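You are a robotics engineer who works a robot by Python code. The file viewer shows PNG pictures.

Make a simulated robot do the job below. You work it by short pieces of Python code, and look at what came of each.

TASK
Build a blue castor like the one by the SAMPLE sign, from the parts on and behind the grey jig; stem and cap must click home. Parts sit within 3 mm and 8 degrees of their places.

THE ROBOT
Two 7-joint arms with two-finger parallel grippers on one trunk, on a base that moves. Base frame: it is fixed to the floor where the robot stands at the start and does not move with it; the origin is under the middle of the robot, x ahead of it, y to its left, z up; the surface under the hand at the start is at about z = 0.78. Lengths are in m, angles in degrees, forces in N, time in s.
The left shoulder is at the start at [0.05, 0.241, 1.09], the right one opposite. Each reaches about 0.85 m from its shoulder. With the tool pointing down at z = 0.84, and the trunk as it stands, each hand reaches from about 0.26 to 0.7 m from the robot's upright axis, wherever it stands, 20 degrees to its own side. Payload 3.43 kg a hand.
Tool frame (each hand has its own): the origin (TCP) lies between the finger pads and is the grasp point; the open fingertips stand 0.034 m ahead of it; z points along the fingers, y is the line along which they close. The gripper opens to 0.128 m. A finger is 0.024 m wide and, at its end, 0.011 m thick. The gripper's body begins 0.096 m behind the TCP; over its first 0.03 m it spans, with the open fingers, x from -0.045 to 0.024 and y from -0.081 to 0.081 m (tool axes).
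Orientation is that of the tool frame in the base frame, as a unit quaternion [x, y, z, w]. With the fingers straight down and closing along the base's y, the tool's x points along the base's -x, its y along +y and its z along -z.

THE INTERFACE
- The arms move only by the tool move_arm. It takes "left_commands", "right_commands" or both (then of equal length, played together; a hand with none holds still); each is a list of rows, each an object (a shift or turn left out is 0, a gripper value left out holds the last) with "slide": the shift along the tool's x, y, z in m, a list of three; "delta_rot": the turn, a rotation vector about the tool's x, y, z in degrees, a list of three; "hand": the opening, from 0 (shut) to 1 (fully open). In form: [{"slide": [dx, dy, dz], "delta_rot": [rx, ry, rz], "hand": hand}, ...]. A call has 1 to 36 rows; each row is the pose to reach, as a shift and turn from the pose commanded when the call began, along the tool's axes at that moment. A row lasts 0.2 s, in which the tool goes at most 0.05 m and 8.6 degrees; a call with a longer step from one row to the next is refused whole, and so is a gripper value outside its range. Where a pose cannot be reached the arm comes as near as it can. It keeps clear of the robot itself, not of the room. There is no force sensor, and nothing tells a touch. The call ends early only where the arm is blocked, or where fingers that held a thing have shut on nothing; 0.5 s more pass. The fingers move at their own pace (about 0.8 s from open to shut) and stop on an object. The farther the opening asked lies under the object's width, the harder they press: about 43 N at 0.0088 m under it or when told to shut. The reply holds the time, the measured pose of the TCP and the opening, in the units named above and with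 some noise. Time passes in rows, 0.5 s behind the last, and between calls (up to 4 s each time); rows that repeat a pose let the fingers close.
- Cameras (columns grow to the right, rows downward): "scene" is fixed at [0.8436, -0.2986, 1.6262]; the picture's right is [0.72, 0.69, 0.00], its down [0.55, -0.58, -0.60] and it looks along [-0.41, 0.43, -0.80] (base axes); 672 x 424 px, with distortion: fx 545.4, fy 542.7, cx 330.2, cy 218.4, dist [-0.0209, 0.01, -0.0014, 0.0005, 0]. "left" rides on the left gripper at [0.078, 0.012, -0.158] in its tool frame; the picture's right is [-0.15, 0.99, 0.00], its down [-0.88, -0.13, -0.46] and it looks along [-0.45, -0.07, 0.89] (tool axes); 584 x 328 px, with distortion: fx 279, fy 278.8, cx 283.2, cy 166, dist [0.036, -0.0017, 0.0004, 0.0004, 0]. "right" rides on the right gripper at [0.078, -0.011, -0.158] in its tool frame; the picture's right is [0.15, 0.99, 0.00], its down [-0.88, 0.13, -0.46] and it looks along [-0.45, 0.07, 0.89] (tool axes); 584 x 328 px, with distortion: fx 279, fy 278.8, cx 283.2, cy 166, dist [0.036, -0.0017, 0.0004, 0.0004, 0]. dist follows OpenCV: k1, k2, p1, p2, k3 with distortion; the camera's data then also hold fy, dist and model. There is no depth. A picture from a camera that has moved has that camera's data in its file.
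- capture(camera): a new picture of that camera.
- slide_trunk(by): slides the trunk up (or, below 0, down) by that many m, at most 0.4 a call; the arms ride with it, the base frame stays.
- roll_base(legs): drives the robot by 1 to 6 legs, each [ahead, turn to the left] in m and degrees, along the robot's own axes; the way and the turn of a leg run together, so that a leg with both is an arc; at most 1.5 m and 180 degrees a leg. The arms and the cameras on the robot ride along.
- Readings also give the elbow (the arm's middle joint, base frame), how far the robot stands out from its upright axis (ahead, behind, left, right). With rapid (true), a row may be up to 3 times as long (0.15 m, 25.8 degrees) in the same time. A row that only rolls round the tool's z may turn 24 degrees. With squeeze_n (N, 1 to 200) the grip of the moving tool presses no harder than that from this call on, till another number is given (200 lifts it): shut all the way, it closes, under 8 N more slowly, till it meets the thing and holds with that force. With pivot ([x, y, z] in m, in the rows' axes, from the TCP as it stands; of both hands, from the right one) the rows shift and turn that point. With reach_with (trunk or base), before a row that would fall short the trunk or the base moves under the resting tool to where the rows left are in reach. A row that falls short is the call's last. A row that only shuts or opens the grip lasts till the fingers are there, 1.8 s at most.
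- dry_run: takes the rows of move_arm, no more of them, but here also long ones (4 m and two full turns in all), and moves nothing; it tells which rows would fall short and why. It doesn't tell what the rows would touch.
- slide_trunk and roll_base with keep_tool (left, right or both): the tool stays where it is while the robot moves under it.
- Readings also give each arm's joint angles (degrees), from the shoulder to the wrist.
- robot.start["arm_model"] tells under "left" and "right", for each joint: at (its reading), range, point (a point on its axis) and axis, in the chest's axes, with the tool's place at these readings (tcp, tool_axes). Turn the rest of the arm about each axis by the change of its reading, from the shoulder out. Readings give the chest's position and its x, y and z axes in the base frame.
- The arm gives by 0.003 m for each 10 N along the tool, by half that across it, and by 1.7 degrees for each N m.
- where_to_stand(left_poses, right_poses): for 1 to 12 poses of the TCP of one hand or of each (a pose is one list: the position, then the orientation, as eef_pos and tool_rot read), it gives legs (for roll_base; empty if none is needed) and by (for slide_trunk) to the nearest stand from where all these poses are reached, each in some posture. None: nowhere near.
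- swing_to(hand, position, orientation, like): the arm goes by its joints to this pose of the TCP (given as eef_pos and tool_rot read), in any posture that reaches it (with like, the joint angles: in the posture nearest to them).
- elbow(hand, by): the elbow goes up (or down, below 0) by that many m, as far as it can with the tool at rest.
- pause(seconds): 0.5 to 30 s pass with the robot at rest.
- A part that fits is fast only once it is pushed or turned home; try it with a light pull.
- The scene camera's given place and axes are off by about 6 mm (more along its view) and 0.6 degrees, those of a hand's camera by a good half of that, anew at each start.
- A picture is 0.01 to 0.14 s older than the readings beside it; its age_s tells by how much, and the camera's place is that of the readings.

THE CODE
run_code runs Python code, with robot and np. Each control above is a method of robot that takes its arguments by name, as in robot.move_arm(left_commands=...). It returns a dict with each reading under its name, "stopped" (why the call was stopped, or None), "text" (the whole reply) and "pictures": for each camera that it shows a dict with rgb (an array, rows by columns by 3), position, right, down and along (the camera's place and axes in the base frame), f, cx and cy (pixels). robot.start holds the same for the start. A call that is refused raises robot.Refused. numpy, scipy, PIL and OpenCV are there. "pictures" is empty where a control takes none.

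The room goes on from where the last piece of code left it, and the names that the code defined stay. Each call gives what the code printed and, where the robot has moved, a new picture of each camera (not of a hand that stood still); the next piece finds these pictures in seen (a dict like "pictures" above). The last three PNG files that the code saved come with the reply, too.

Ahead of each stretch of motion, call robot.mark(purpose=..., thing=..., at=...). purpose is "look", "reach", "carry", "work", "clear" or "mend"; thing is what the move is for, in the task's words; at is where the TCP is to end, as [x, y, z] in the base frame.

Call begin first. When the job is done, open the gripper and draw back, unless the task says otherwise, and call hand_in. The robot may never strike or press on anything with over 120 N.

Request:
begin()

```text
The code runs in /workdir/runs/start0.
time: 0.0
left_eef_pos: [0.4809, 0.2935, 1.0499]
left_tool_rot: [0.0, 1.0, 0.0, 0.0]
left_gripper_width: 0.128
left_joint angles: [105.8, 47.6, -77.2, 85.3, -80.5, 115.0, -138.9]
left_elbow: [0.2624, 0.4591, 1.1552]
right_eef_pos: [0.4282, -0.1041, 1.0354]
right_tool_rot: [0.001, 1.0, 0.0, 0.0]
right_gripper_width: 0.128
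right_joint angles: [98.7, 25.4, -67.5, 95.0, -78.9, 115.2, -106.3]
right_elbow: [0.3341, -0.3582, 1.1412]
trunk travel left (down, up): [-0.261, 0.14]
robot x, y, heading: [-0.0024, 0.0015, 0.1]
stands out: [0.529, 0.28, 0.524, 0.426]
chest position: [-0.0, -0.0009, 1.0897]
chest axes: [[1.0, 0.0, 0.0], [0.0, 1.0, 0.0], [0.0, 0.0, 1.0]]
at 0 s; pictures: scene, right, left
```

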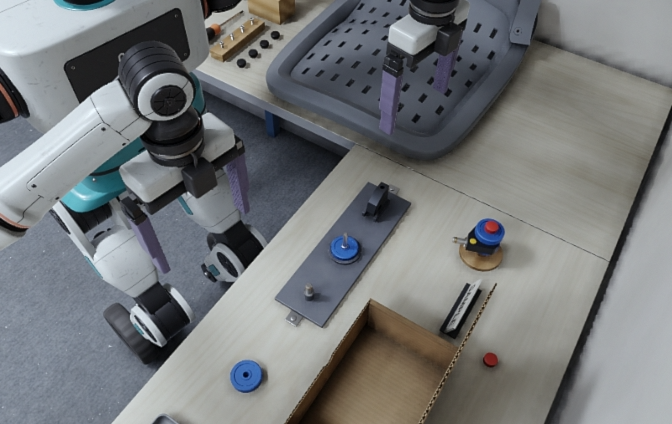

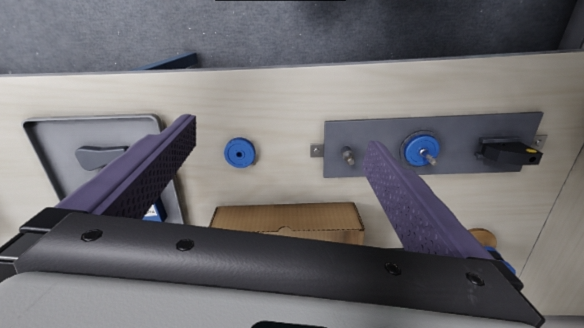

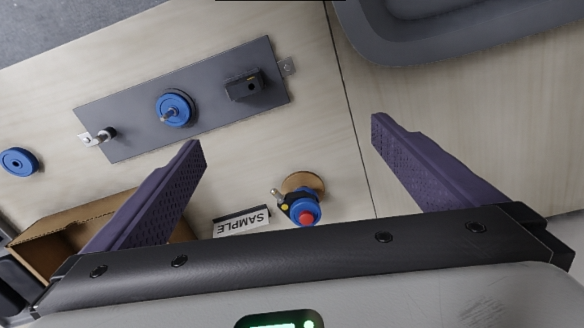

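```python
import numpy as np, cv2
from PIL import Image
print(robot.start.keys())
P=robot.start['pictures']
for k,v in P.items():
    print(k,{a:(b if a!='rgb' else b.shape) for a,b in v.items()})
def crop(p,x0,y0,x1,y1,s,name):
    im=Image.fromarray(p['rgb'] if isinstance(p,dict) else p).crop((x0,y0,x1,y1)).resize((int((x1-x0)*s),int((y1-y0)*s)),Image.BICUBIC); im.save(name); return im
crop(P['scene'],260,160,540,390,4,'a.png')
crop(P['left'],60,20,340,250,4,'b.png')
crop(P['right'],300,90,560,200,4,'c.png')
print(robot.start['arm_model'])
```

```text
dict_keys(['stopped', 'text', 'time', 'left_eef_pos', 'left_tool_rot', 'left_gripper_width', 'left_joint angles', 'left_elbow', 'right_eef_pos', 'right_tool_rot', 'right_gripper_width', 'right_joint angles', 'right_elbow', 'trunk travel left (down, up)', 'robot x, y, heading', 'stands out', 'chest position', 'chest axes', 'pictures', 'arm_model'])
scene {'position': array([ 0.8436, -0.2986,  1.6262]), 'right': array([0.7234, 0.6904, 0.    ]), 'down': array([ 0.553 , -0.5793, -0.5988]), 'along': array([-0.4135,  0.4332, -0.8009]), 'f': 545.4, 'cx': 330.2, 'cy': 218.4, 'fy': 542.7, 'dist': array([-0.0209,  0.01  , -0.0014,  0.0005,  0.    ]), 'model': 'radial', 'age_s': 0.068, 'rgb': (424, 672, 3)}
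right {'position': array([ 0.3489, -0.1146,  1.195 ]), 'right': array([-0.147 ,  0.9891, -0.    ]), 'down': array([0.8804, 0.1308, 0.4559]), 'along': array([ 0.4509,  0.067 , -0.8901]), 'f': 279.0, 'cx': 283.2, 'cy': 166.0, 'fy': 278.8, 'dist': array([ 0.036 , -0.0017,  0.0004,  0.0004,  0.    ]), 'model': 'radial', 'age_s': 0.018, 'rgb': (328, 584, 3)}
left {'position': array([0.4042, 0.3068, 1.2072]), 'right': array([ 1.442e-01,  9.896e-01, -2.000e-04]), 'down': array([ 0.8807, -0.1283,  0.4559]), 'along': array([ 0.4512, -0.0659, -0.89  ]), 'f': 279.0, 'cx': 283.2, 'cy': 166.0, 'fy': 278.8, 'dist': array([ 0.036 , -0.0017,  0.0004,  0.0004,  0.    ]), 'model': 'radial', 'age_s': 0.041, 'rgb': (328, 584, 3)}
{'left': {'at': [105.81, 47.58, -77.21, 85.34, -80.51, 114.98, -138.91], 'range': [[-66.0, 170.0], [-23.0, 147.0], [-147.0, 147.0], [2.0, 144.0], [-164.0, 164.0], [-115.0, 115.0], [-172.0, 172.0]], 'point': [[0.05, 0.1768, 0.0], [0.05, 0.2412, 0.0], [0.1104, 0.3098, 0.0171], [0.2638, 0.4568, 0.0652], [0.3413, 0.4154, 0.1087], [0.4806, 0.2939, 0.195], [0.4807, 0.2939, 0.14]], 'axis': [[0.0, -1.0, 0.0], [-0.2725, 0.0, 0.9622], [-0.649, -0.7382, -0.1838], [0.423, -0.1493, -0.8938], [-0.683, 0.5957, -0.4227], [0.6571, 0.7538, 0.0006], [-0.0007, -0.0001, 1.0]], 'slides': [False, False, False, False, False, False, False], 'tcp': [0.4808, 0.2939, -0.041], 'tool_axes': [[-1.0, -0.0002, -0.0007], [-0.0002, 1.0, 0.0001], [0.0007, 0.0001, -1.0]]}, 'right': {'at': [98.68, 25.36, -67.45, 95.02, -78.89, 115.16, -106.27], 'range': [[-66.0, 170.0], [-23.0, 147.0], [-147.0, 147.0], [2.0, 144.0], [-164.0, 164.0], [-115.0, 115.0], [-172.0, 172.0]], 'point': [[0.05, -0.1767, 0.0], [0.05, -0.2411, 0.0], [0.1331, -0.281, 0.0127], [0.3336, -0.3572, 0.0511], [0.3763, -0.2809, 0.0954], [0.4281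, -0.1037, 0.1821], [0.4281, -0.1037, 0.1271]], 'axis': [[0.0, -1.0, 0.0], [0.151, 0.0, -0.9885], [0.8933, -0.4283, 0.1364], [-0.3018, -0.3465, 0.8882], [0.2537, 0.8688, 0.4252], [-0.9599, 0.2803, 0.0001], [-0.0001, 0.0, -1.0]], 'slides': [False, False, False, False, False, False, False], 'tcp': [0.4281, -0.1037, -0.0539], 'tool_axes': [[-1.0, 0.0001, 0.0001], [0.0001, 1.0, 0.0], [-0.0001, 0.0, -1.0]]}}
at 0 s; pictures: a.png, b.png, c.png
```

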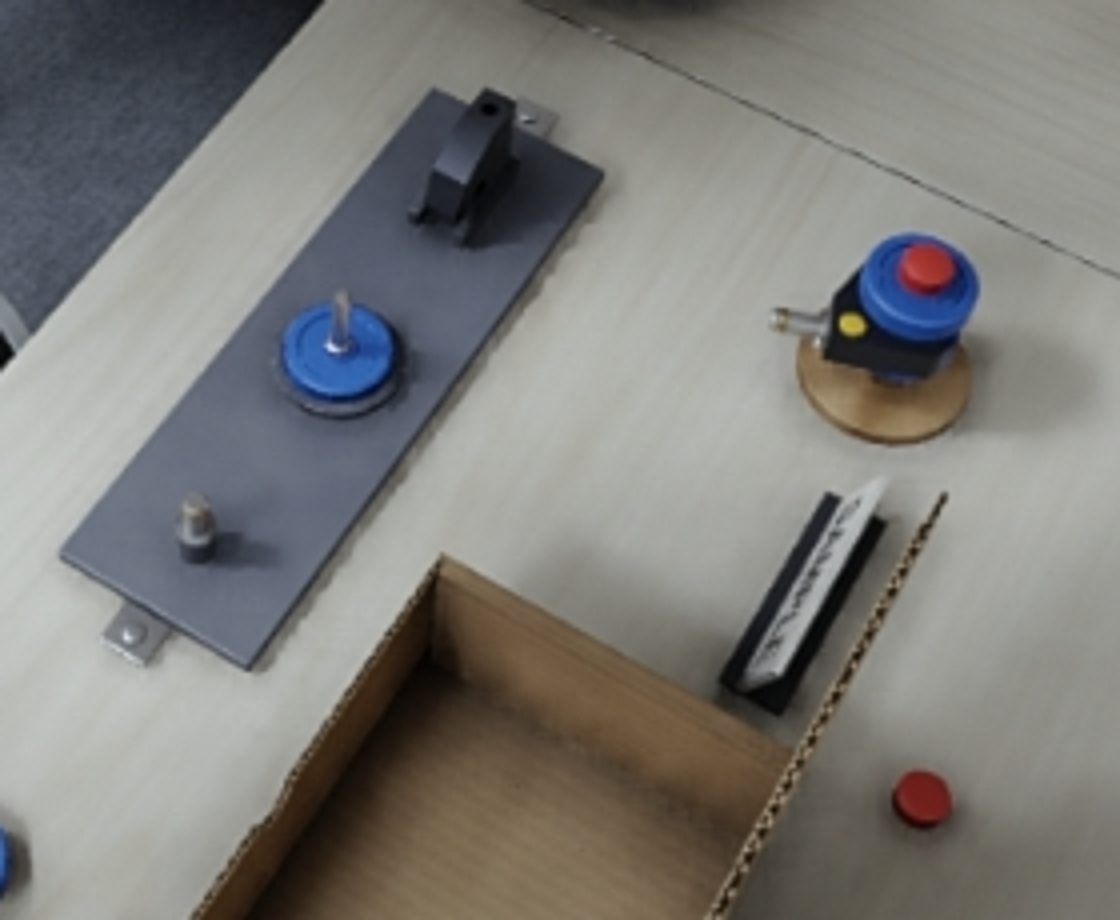

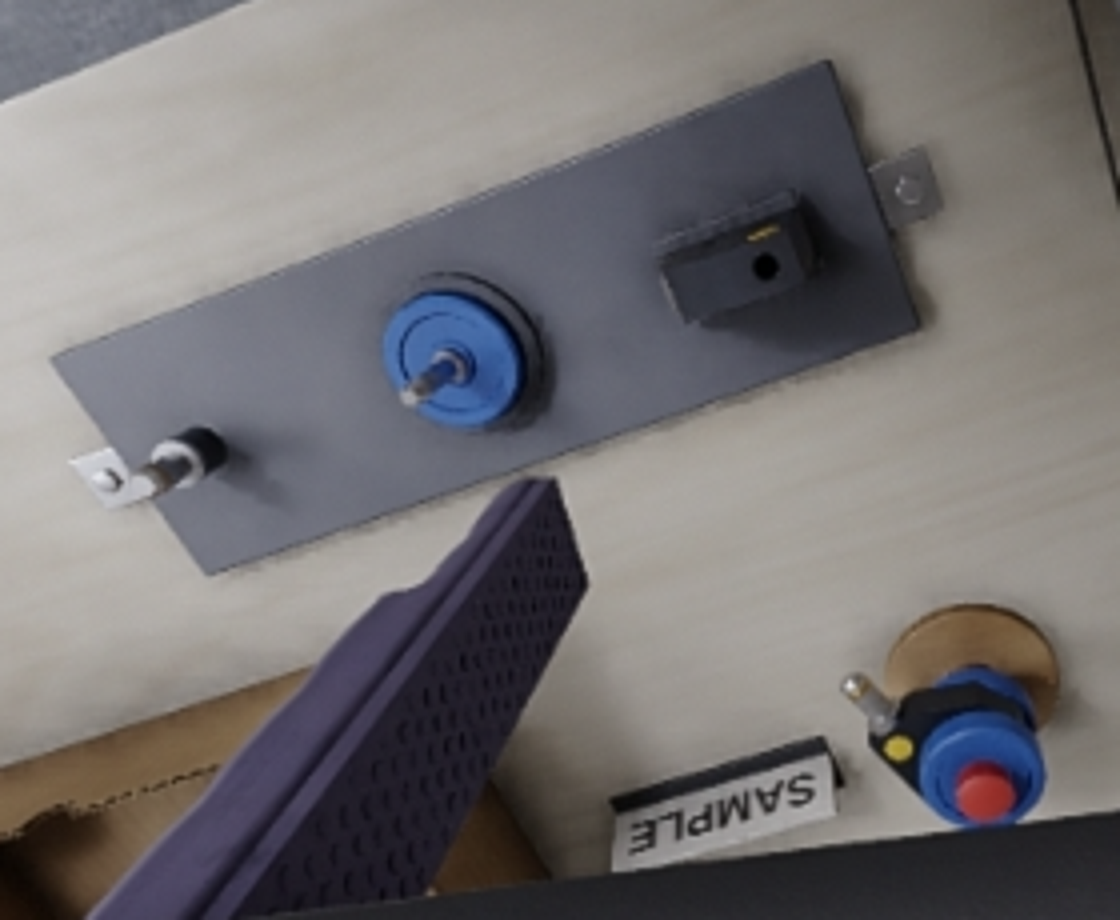

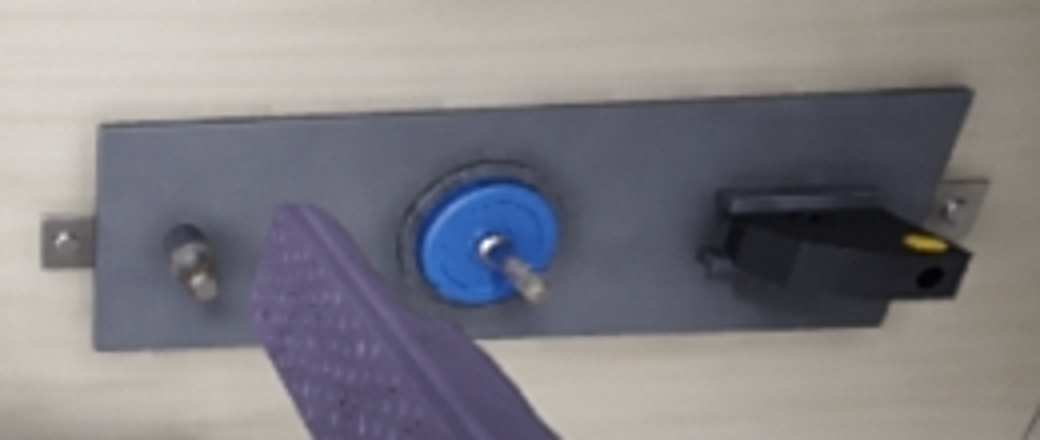

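```python
def avg(cam,n=6):
    ps=[robot.capture(camera=cam)['pictures'][cam] for _ in range(n)]
    p=dict(ps[-1]); p['rgb']=np.clip(np.mean([q['rgb'].astype(float) for q in ps],0),0,255).astype(np.uint8)
    for k in ['position','right','down','along']: p[k]=np.mean([q[k] for q in ps],0)
    return p
S0=avg('scene');L0=avg('left');R0=avg('right')
crop(S0,440,205,520,285,12,'a.png')
crop(L0,255,160,340,235,12,'b.png')
crop(S0,0,0,672,424,2,'c.png')
print(L0['position'],R0['position'])
```

```text
[0.4042 0.3068 1.2072] [ 0.3489 -0.1146  1.195 ]
at 0 s; pictures: a.png, b.png, c.png
```

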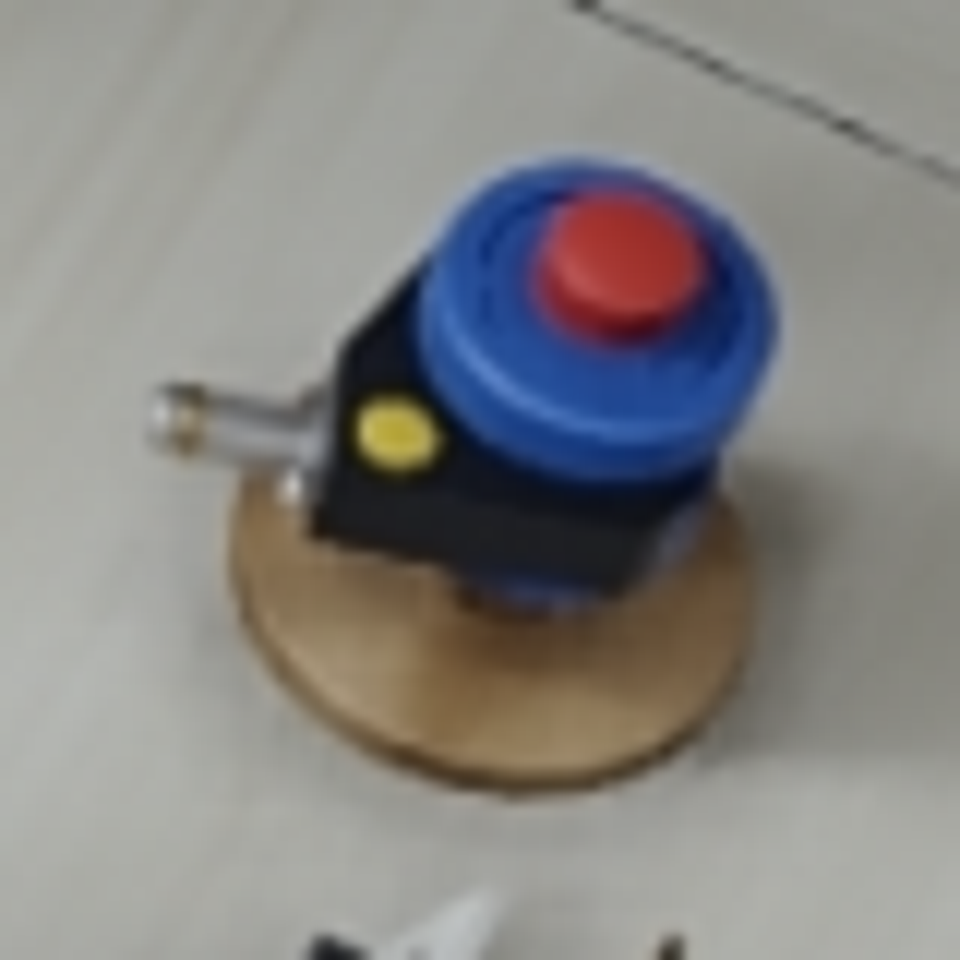

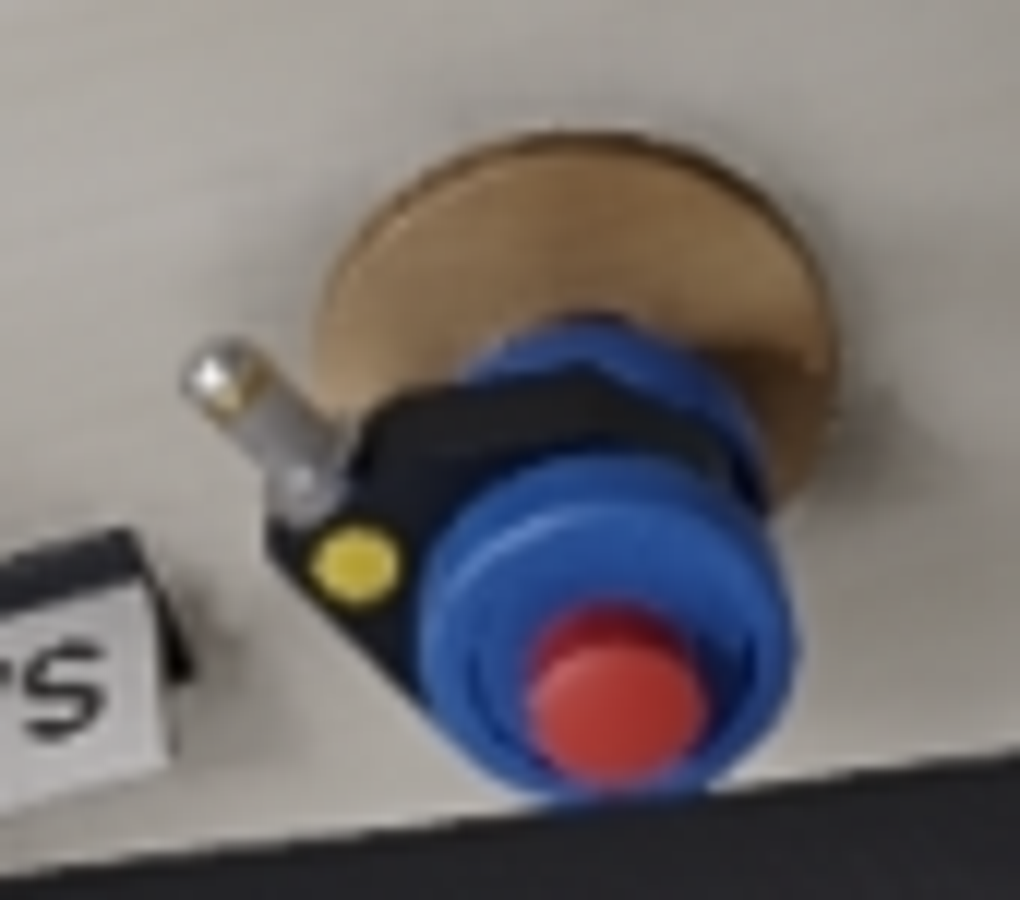

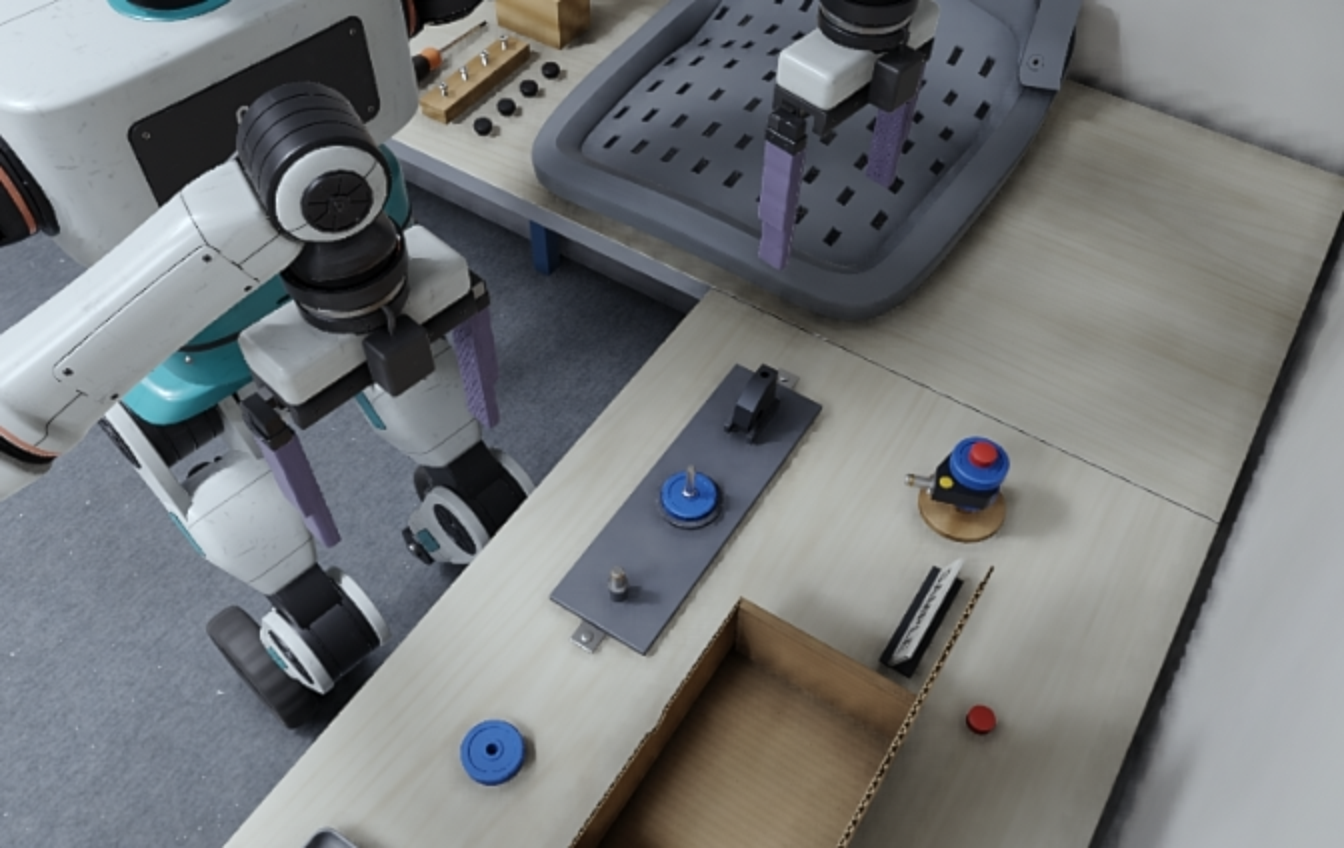

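```python
from scipy.spatial.transform import Rotation as Rot
from scipy.optimize import least_squares
from PIL import ImageDraw
def K(p): return np.array([[p['f'],0,p['cx']],[0,p['fy'],p['cy']],[0,0,1]])
def Rm(p):
    R=np.array([p['right'],p['down'],p['along']],float).T
    u,s,vt=np.linalg.svd(R); return u@vt
def ray(p,uv):
    n=cv2.undistortPoints(np.array([[uv]],float),K(p),np.array(p['dist'],float))[0,0]
    d=Rm(p)@np.array([n[0],n[1],1]); return np.array(p['position'],float),d/np.linalg.norm(d)
def proj(p,X):
    X=np.atleast_2d(X).astype(float); c=(X-p['position'])@Rm(p)
    return cv2.projectPoints(c,np.zeros(3),np.zeros(3),K(p),np.array(p['dist'],float))[0][:,0]
def onz(p,uv,z):
    o,d=ray(p,uv); return o+d*(z-o[2])/d[2]
def tri(*obs):
    A=np.zeros((3,3));b=np.zeros(3)
    for p,uv in obs:
        o,d=ray(p,uv);M=np.eye(3)-np.outer(d,d);A+=M;b+=M@o
    X=np.linalg.solve(A,b)
    return X.round(4),[ (proj(p,X)[0]-uv).round(1) for p,uv in obs]
def zoom(p,x0,y0,x1,y1,s,name,step=10,gamma=1.0,pts=None):
    a=p['rgb']
    if gamma!=1: a=(255*(a/255.)**gamma).astype(np.uint8)
    im=Image.fromarray(a).crop((x0,y0,x1,y1)).resize((int((x1-x0)*s),int((y1-y0)*s)),Image.BICUBIC)
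    d=ImageDraw.Draw(im)
    for x in range(-(-x0//step)*step,x1,step):
        X=(x-x0+.5)*s; d.line([(X,0),(X,8)],fill=(255,255,0)); d.text((X+2,8),str(x),fill=(255,255,0))
        for y in range(-(-y0//step)*step,y1,step):
            Y=(y-y0+.5)*s; d.ellipse([X-1,Y-1,X+1,Y+1],fill=(255,255,0))
    for y in range(-(-y0//step)*step,y1,step):
        Y=(y-y0+.5)*s; d.line([(0,Y),(8,Y)],fill=(255,255,0)); d.text((10,Y-4),str(y),fill=(255,255,0))
    if pts is not None:
        for u,v in pts:
            X=(u-x0+.5)*s;Y=(v-y0+.5)*s; d.ellipse([X-1.5,Y-1.5,X+1.5,Y+1.5],fill=(0,255,0))
    im.save(name)
zoom(S0,270,170,420,330,7,'a.png',gamma=.8)
zoom(L0,65,25,305,170,6,'b.png',gamma=.8)
zoom(R0,300,100,555,190,6,'c.png',gamma=.8)
```

```text
at 0 s; pictures: a.png, b.png, c.png
```

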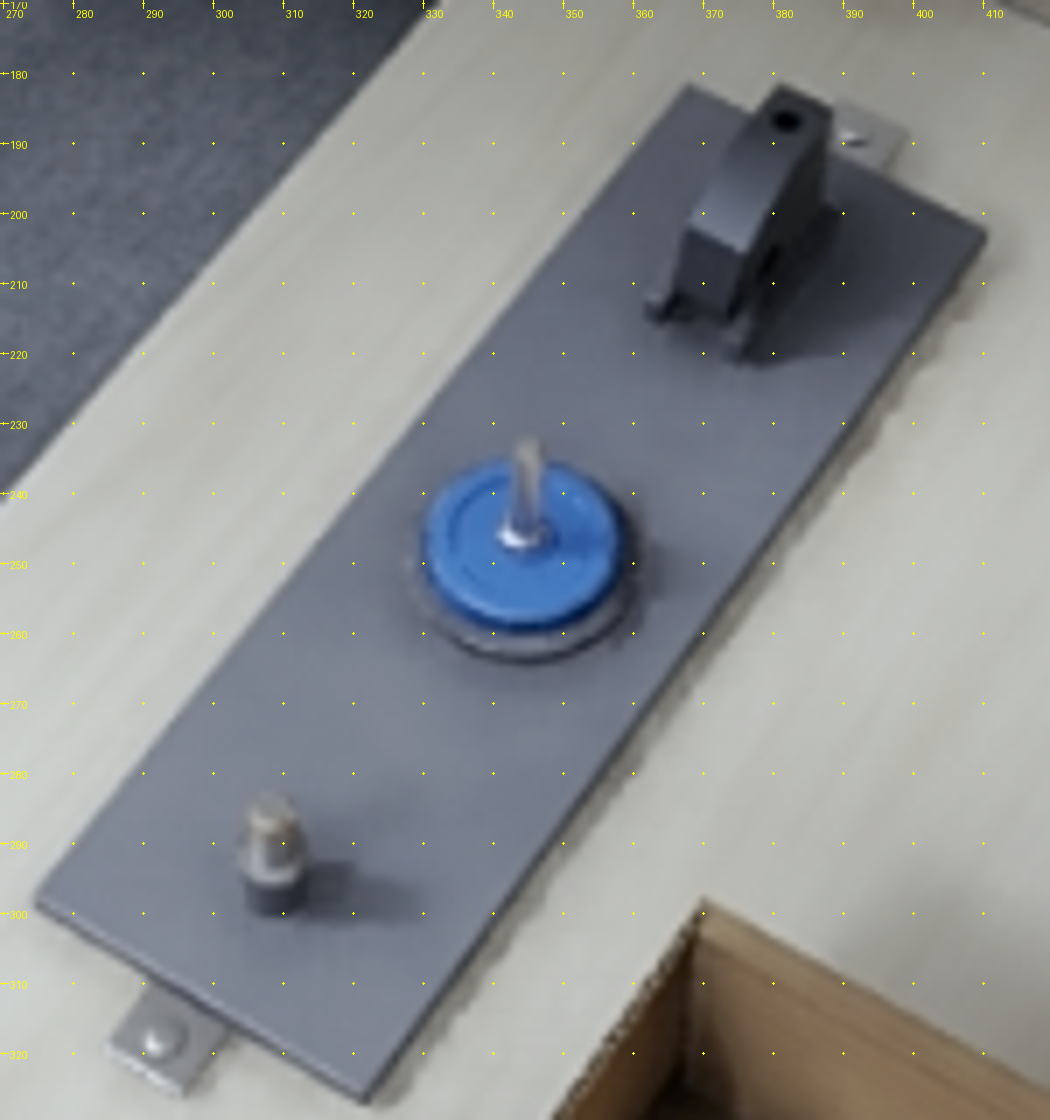

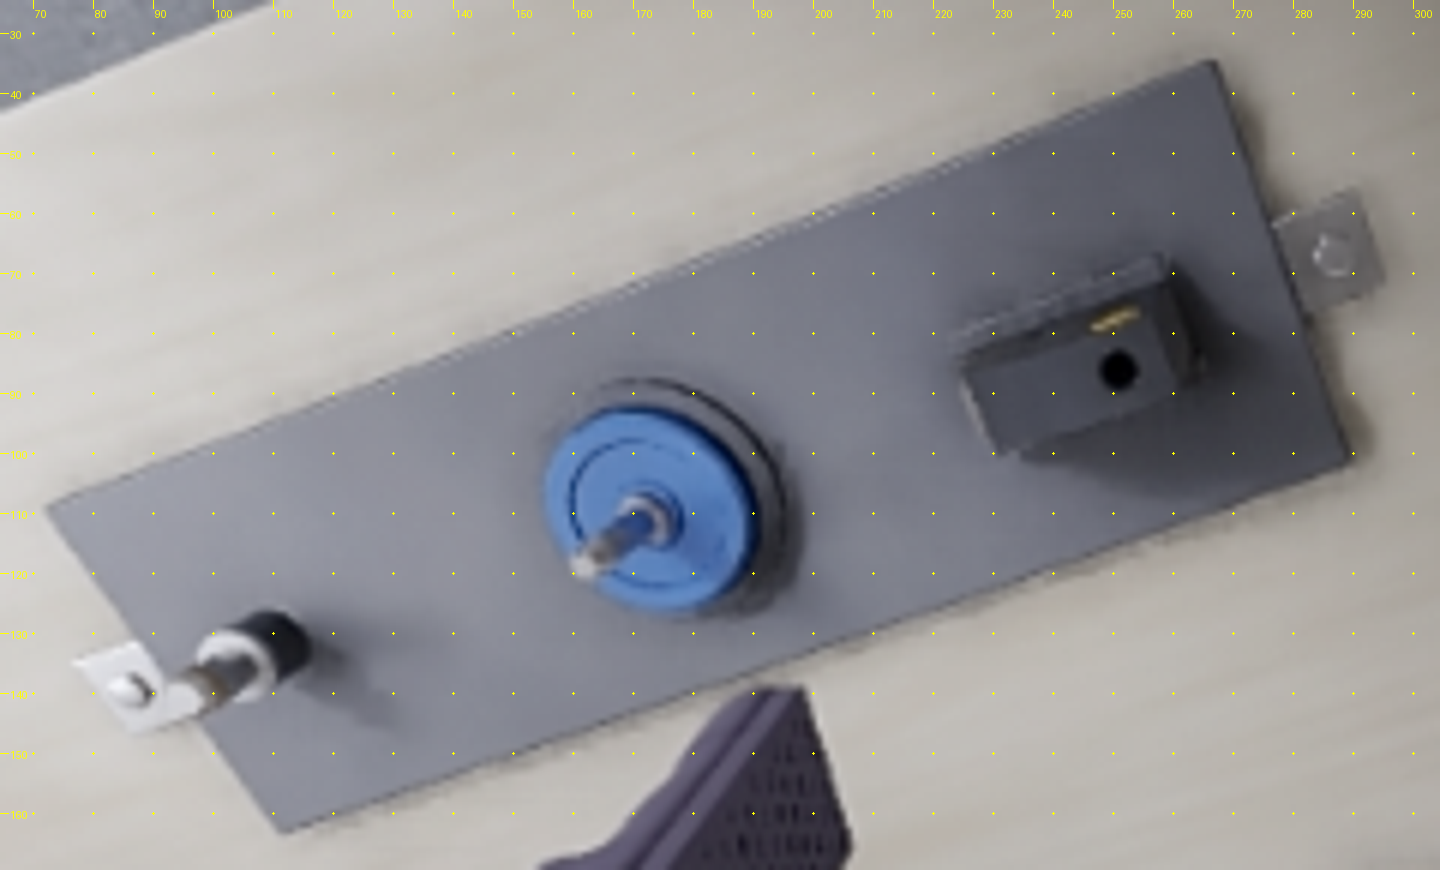

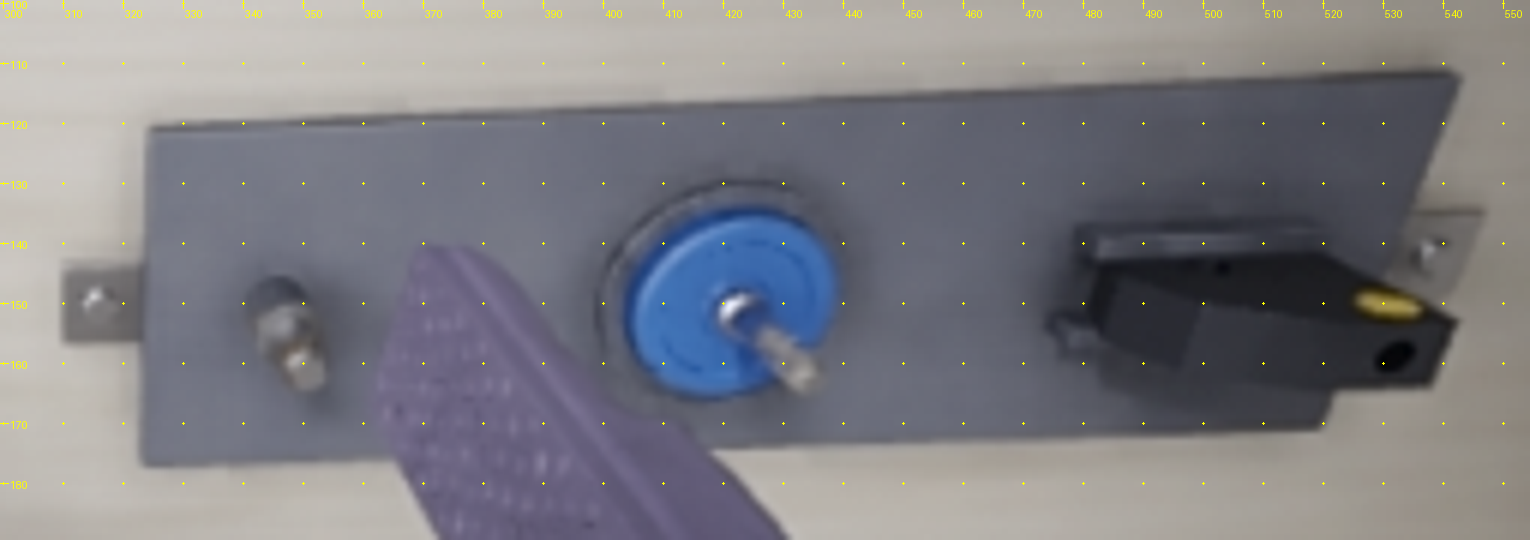

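```python
F={
'c_nr':[(274.5,298.3),(72.3,109.2),(324.3,121.0)],
'c_fr':[(321.7,326.5),(111.3,163.2),(322.8,177.2)],
'c_nl':[(368,181.5),(266.8,34.3),(542.8,111.5)],
'c_fl':[(410.5,202.5),(289.3,101.3),(519.5,171.2)],
'hole':[(381.8,186.8),(250.8,86),(531.8,158.6)],
'axtop':[(345,233.3),(161.7,118.6),(433.7,162.5)],
'stemtop':[(308,284.8),(95.3,140.3),(350.8,161.8)],
'screwR':[(292.7,318.3),(85.7,139.2),(315.5,149.6)],
'screwL':[(391.3,188.5),(286.5,67),(537.5,142)],
}
for k,v in F.items():
    print(k,tri(*zip([S0,L0,R0],v)), 'LR',tri((L0,v[1]),(R0,v[2]))[0])
print('wheel',tri((S0,(245.7,374.5)),(L0,(17,162)),(R0,(240,154))))
print('cap',onz(S0,(490.5,358.5),0.795))
print('sample cap',tri((S0,(491.7,226.2)),(L0,(306,219))))
zoom(S0,340,260,540,424,6,'a.png',gamma=.8)
zoom(L0,0,130,290,328,5,'b.png',gamma=.8)
zoom(R0,0,90,380,280,4,'c.png',gamma=.8,step=20)
```

```text
c_nr (array([ 0.4696, -0.0329,  0.7858]), [array([5.4, 2. ]), array([-7. , -3.8]), array([ 0.5, -0.8])]) LR [ 0.4758 -0.0318  0.7771]
c_fr (array([ 0.5652, -0.0141,  0.7863]), [array([5.5, 1.4]), array([-5.7, -2.6]), array([ 0.7, -0.9])]) LR [ 0.5731 -0.0129  0.7776]
c_nl (array([0.41  , 0.2775, 0.7886]), [array([3.9, 1.4]), array([-4.6, -3.9]), array([ 2.6, -0.9])]) LR [0.4143 0.2824 0.7803]
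c_fl (array([0.505 , 0.2949, 0.79  ]), [array([4. , 0.5]), array([-4.2, -2.1]), array([ 2.2, -1.1])]) LR [0.5108 0.3006 0.7822]
hole (array([0.4648, 0.2498, 0.8413]), [array([4.2, 1.3]), array([-5. , -3.3]), array([ 2.9, -1. ])]) LR [0.47   0.2543 0.834 ]
axtop (array([0.4893, 0.1221, 0.8419]), [array([4.7, 2.1]), array([-6.1, -3.3]), array([ 2.5, -1. ])]) LR [0.4958 0.1247 0.8337]
stemtop (array([0.5106, 0.0103, 0.8287]), [array([5.7, 1.8]), array([-7. , -2.9]), array([ 0.9, -1.5])]) LR [0.5176 0.0123 0.8209]
screwR (array([ 0.5188, -0.0366,  0.7845]), [array([5.5, 1.6]), array([-6.2, -3.2]), array([ 0.3, -0.7])]) LR [ 0.5255 -0.0354  0.7764]
screwL (array([0.4552, 0.2973, 0.788 ]), [array([4.2, 1. ]), array([-4.7, -3.3]), array([ 2.6, -0.8])]) LR [0.4606 0.3033 0.779 ]
wheel (array([ 0.5396, -0.1566,  0.7919]), [array([7. , 1.5]), array([-7.3, -2.6]), array([-0.8, -1.5])])
cap [0.79421093 0.12439138 0.795     ]
sample cap (array([0.6668, 0.2987, 0.8658]), [array([ 3.2, -1.2]), array([-3. , -2.4])])
at 0 s; pictures: a.png, b.png, c.png
```

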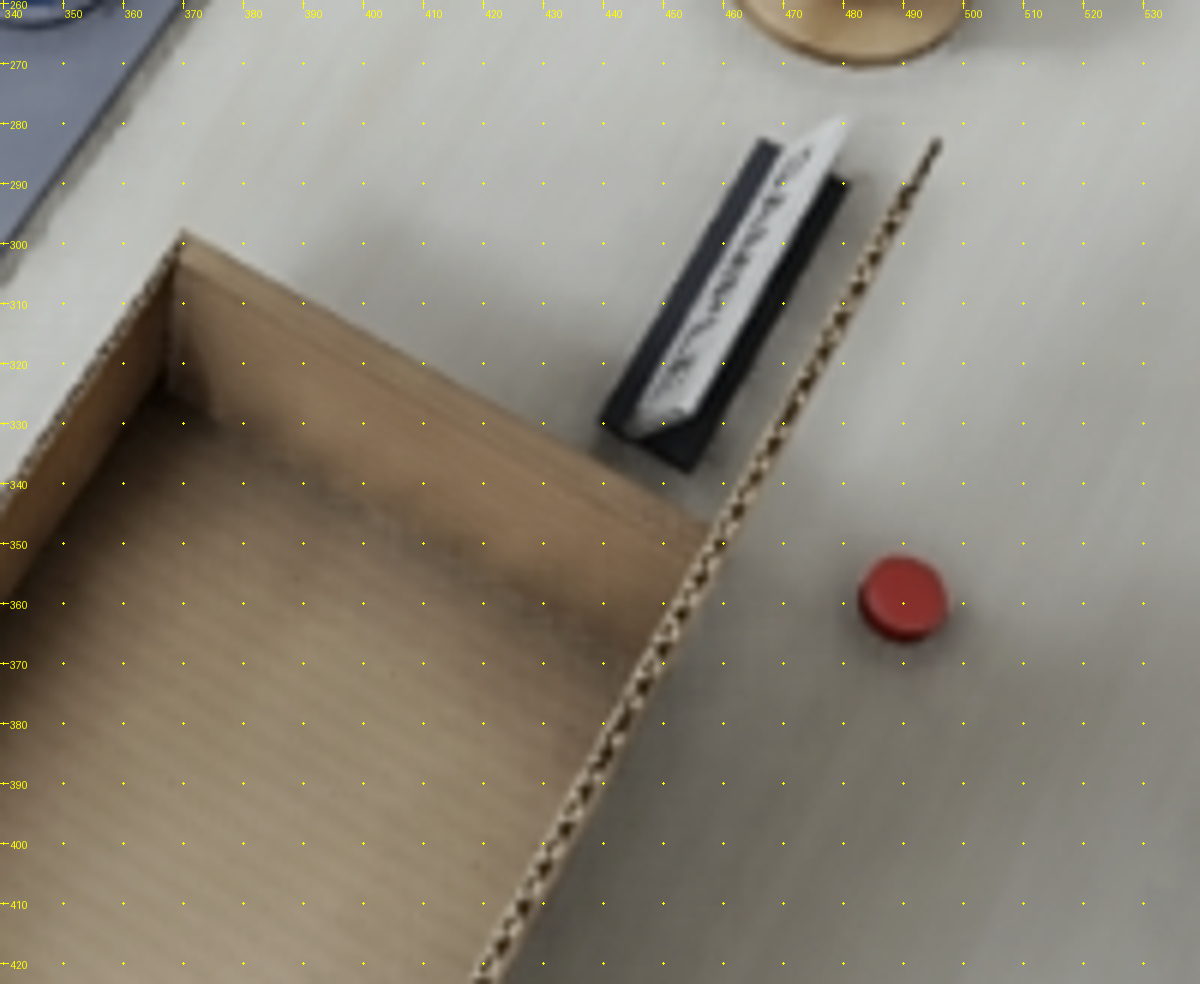

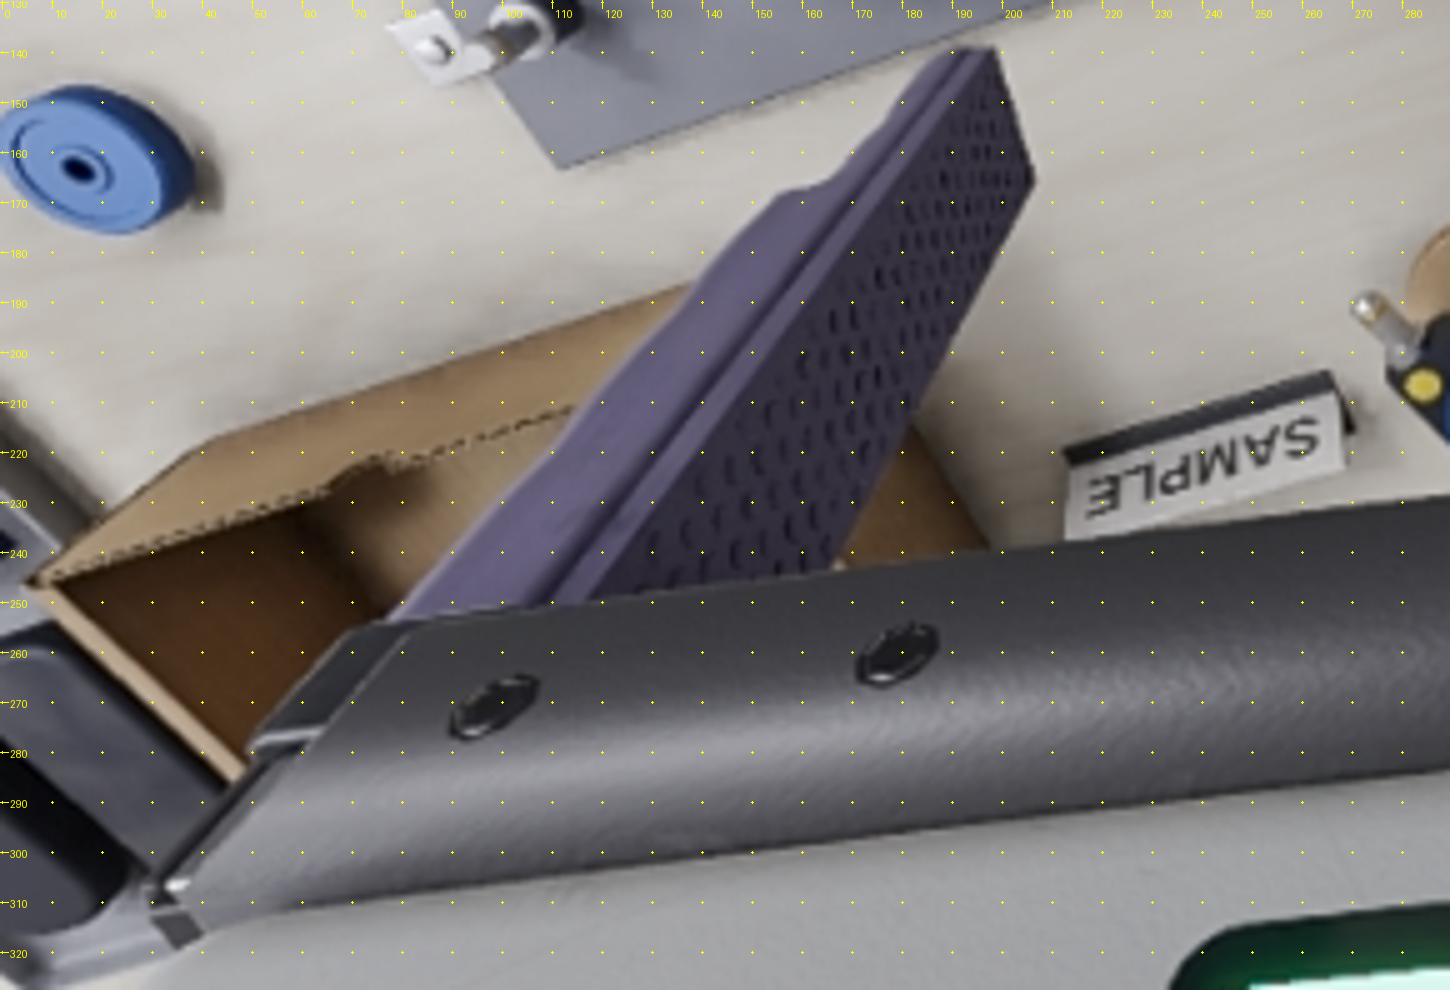

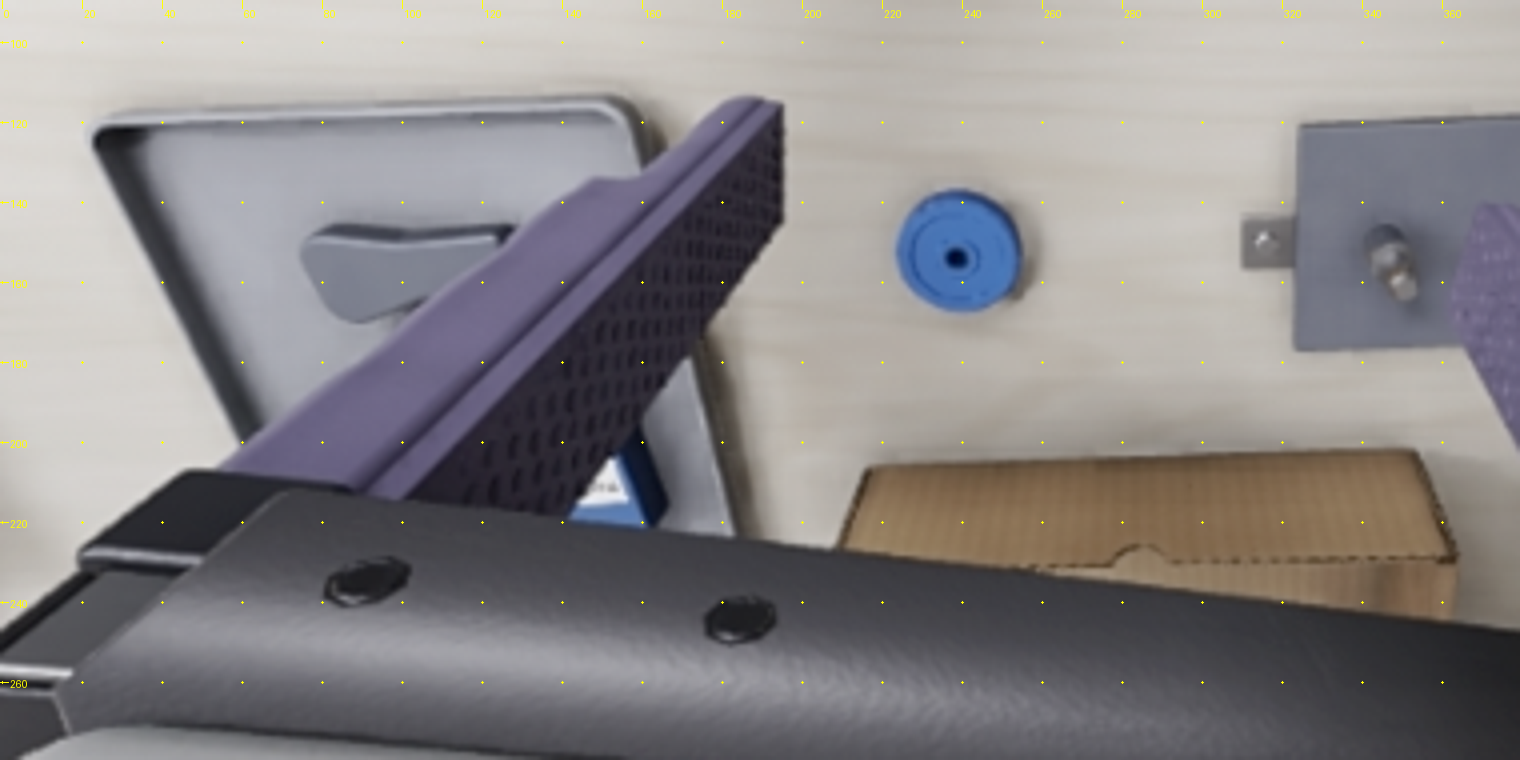

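```python
def pose(r,h): return np.array(r[h+'_eef_pos']),Rot.from_quat(r[h+'_tool_rot']).as_matrix()
st=robot.start
tips=np.array([[sx*.012,sy*w,.034] for sy in(-1,1) for w in (.064,.075) for sx in(-1,1)])
pl,Rl=pose(st,'left');pr,Rr=pose(st,'right')
a=proj(L0,tips@Rl.T+pl);print(a.round(1))
zoom(L0,170,100,410,190,6,'a.png',gamma=.7,pts=a)
a=proj(R0,tips@Rr.T+pr);print(a.round(1))
zoom(R0,170,100,410,190,6,'b.png',gamma=.7,pts=a)
a=np.vstack([proj(S0,tips@Rl.T+pl),proj(S0,tips@Rr.T+pr)]);print(a.round(1))
zoom(S0,120,50,470,290,4,'c.png',gamma=.7,pts=a,step=20)
for p,(t,R) in ((L0,(pl,Rl)),(R0,(pr,Rr))):
    print((p['position']-t)@R, (R.T@Rm(p)).T)
r=robot.capture(camera='left');print(r['text'])
```

```text
[[200.5 167.1]
 [191.3 138.2]
 [186.6 168.9]
 [176.6 140.2]
 [368.5 144.9]
 [368.3 113.5]
 [383.7 142.9]
 [384.4 111.2]]
[[194.7 146. ]
 [194.8 115.2]
 [179.7 144. ]
 [179.  112.9]
 [360.3 168.5]
 [369.2 140.2]
 [374.  170.4]
 [383.7 142.2]]
[[400.3 133.8]
 [388.7 126.5]
 [395.9 137.4]
 [384.2 130. ]
 [448.5  95.2]
 [437.1  88.7]
 [452.4  92.1]
 [440.9  85.7]
 [178.5 274.8]
 [167.7 264.2]
 [171.8 279.9]
 [161.  269.2]
 [251.  219.4]
 [240.  210.2]
 [256.7 215. ]
 [245.8 205.9]]
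[ 0.0767  0.0133 -0.1573] [[-1.44213088e-01  9.89546641e-01  1.74582716e-04]
 [-8.80714439e-01 -1.28271819e-01 -4.55947823e-01]
 [-4.51159242e-01 -6.59074009e-02  8.90006490e-01]]
[ 0.07927884 -0.01065858 -0.1596    ] [[ 1.48960849e-01  9.88843094e-01 -4.54006834e-06]
 [-8.80121637e-01  1.32580788e-01 -4.55859889e-01]
 [-4.50773301e-01  6.79092719e-02  8.90051550e-01]]
taken
at 0 s; pictures: a.png, b.png, c.png
```

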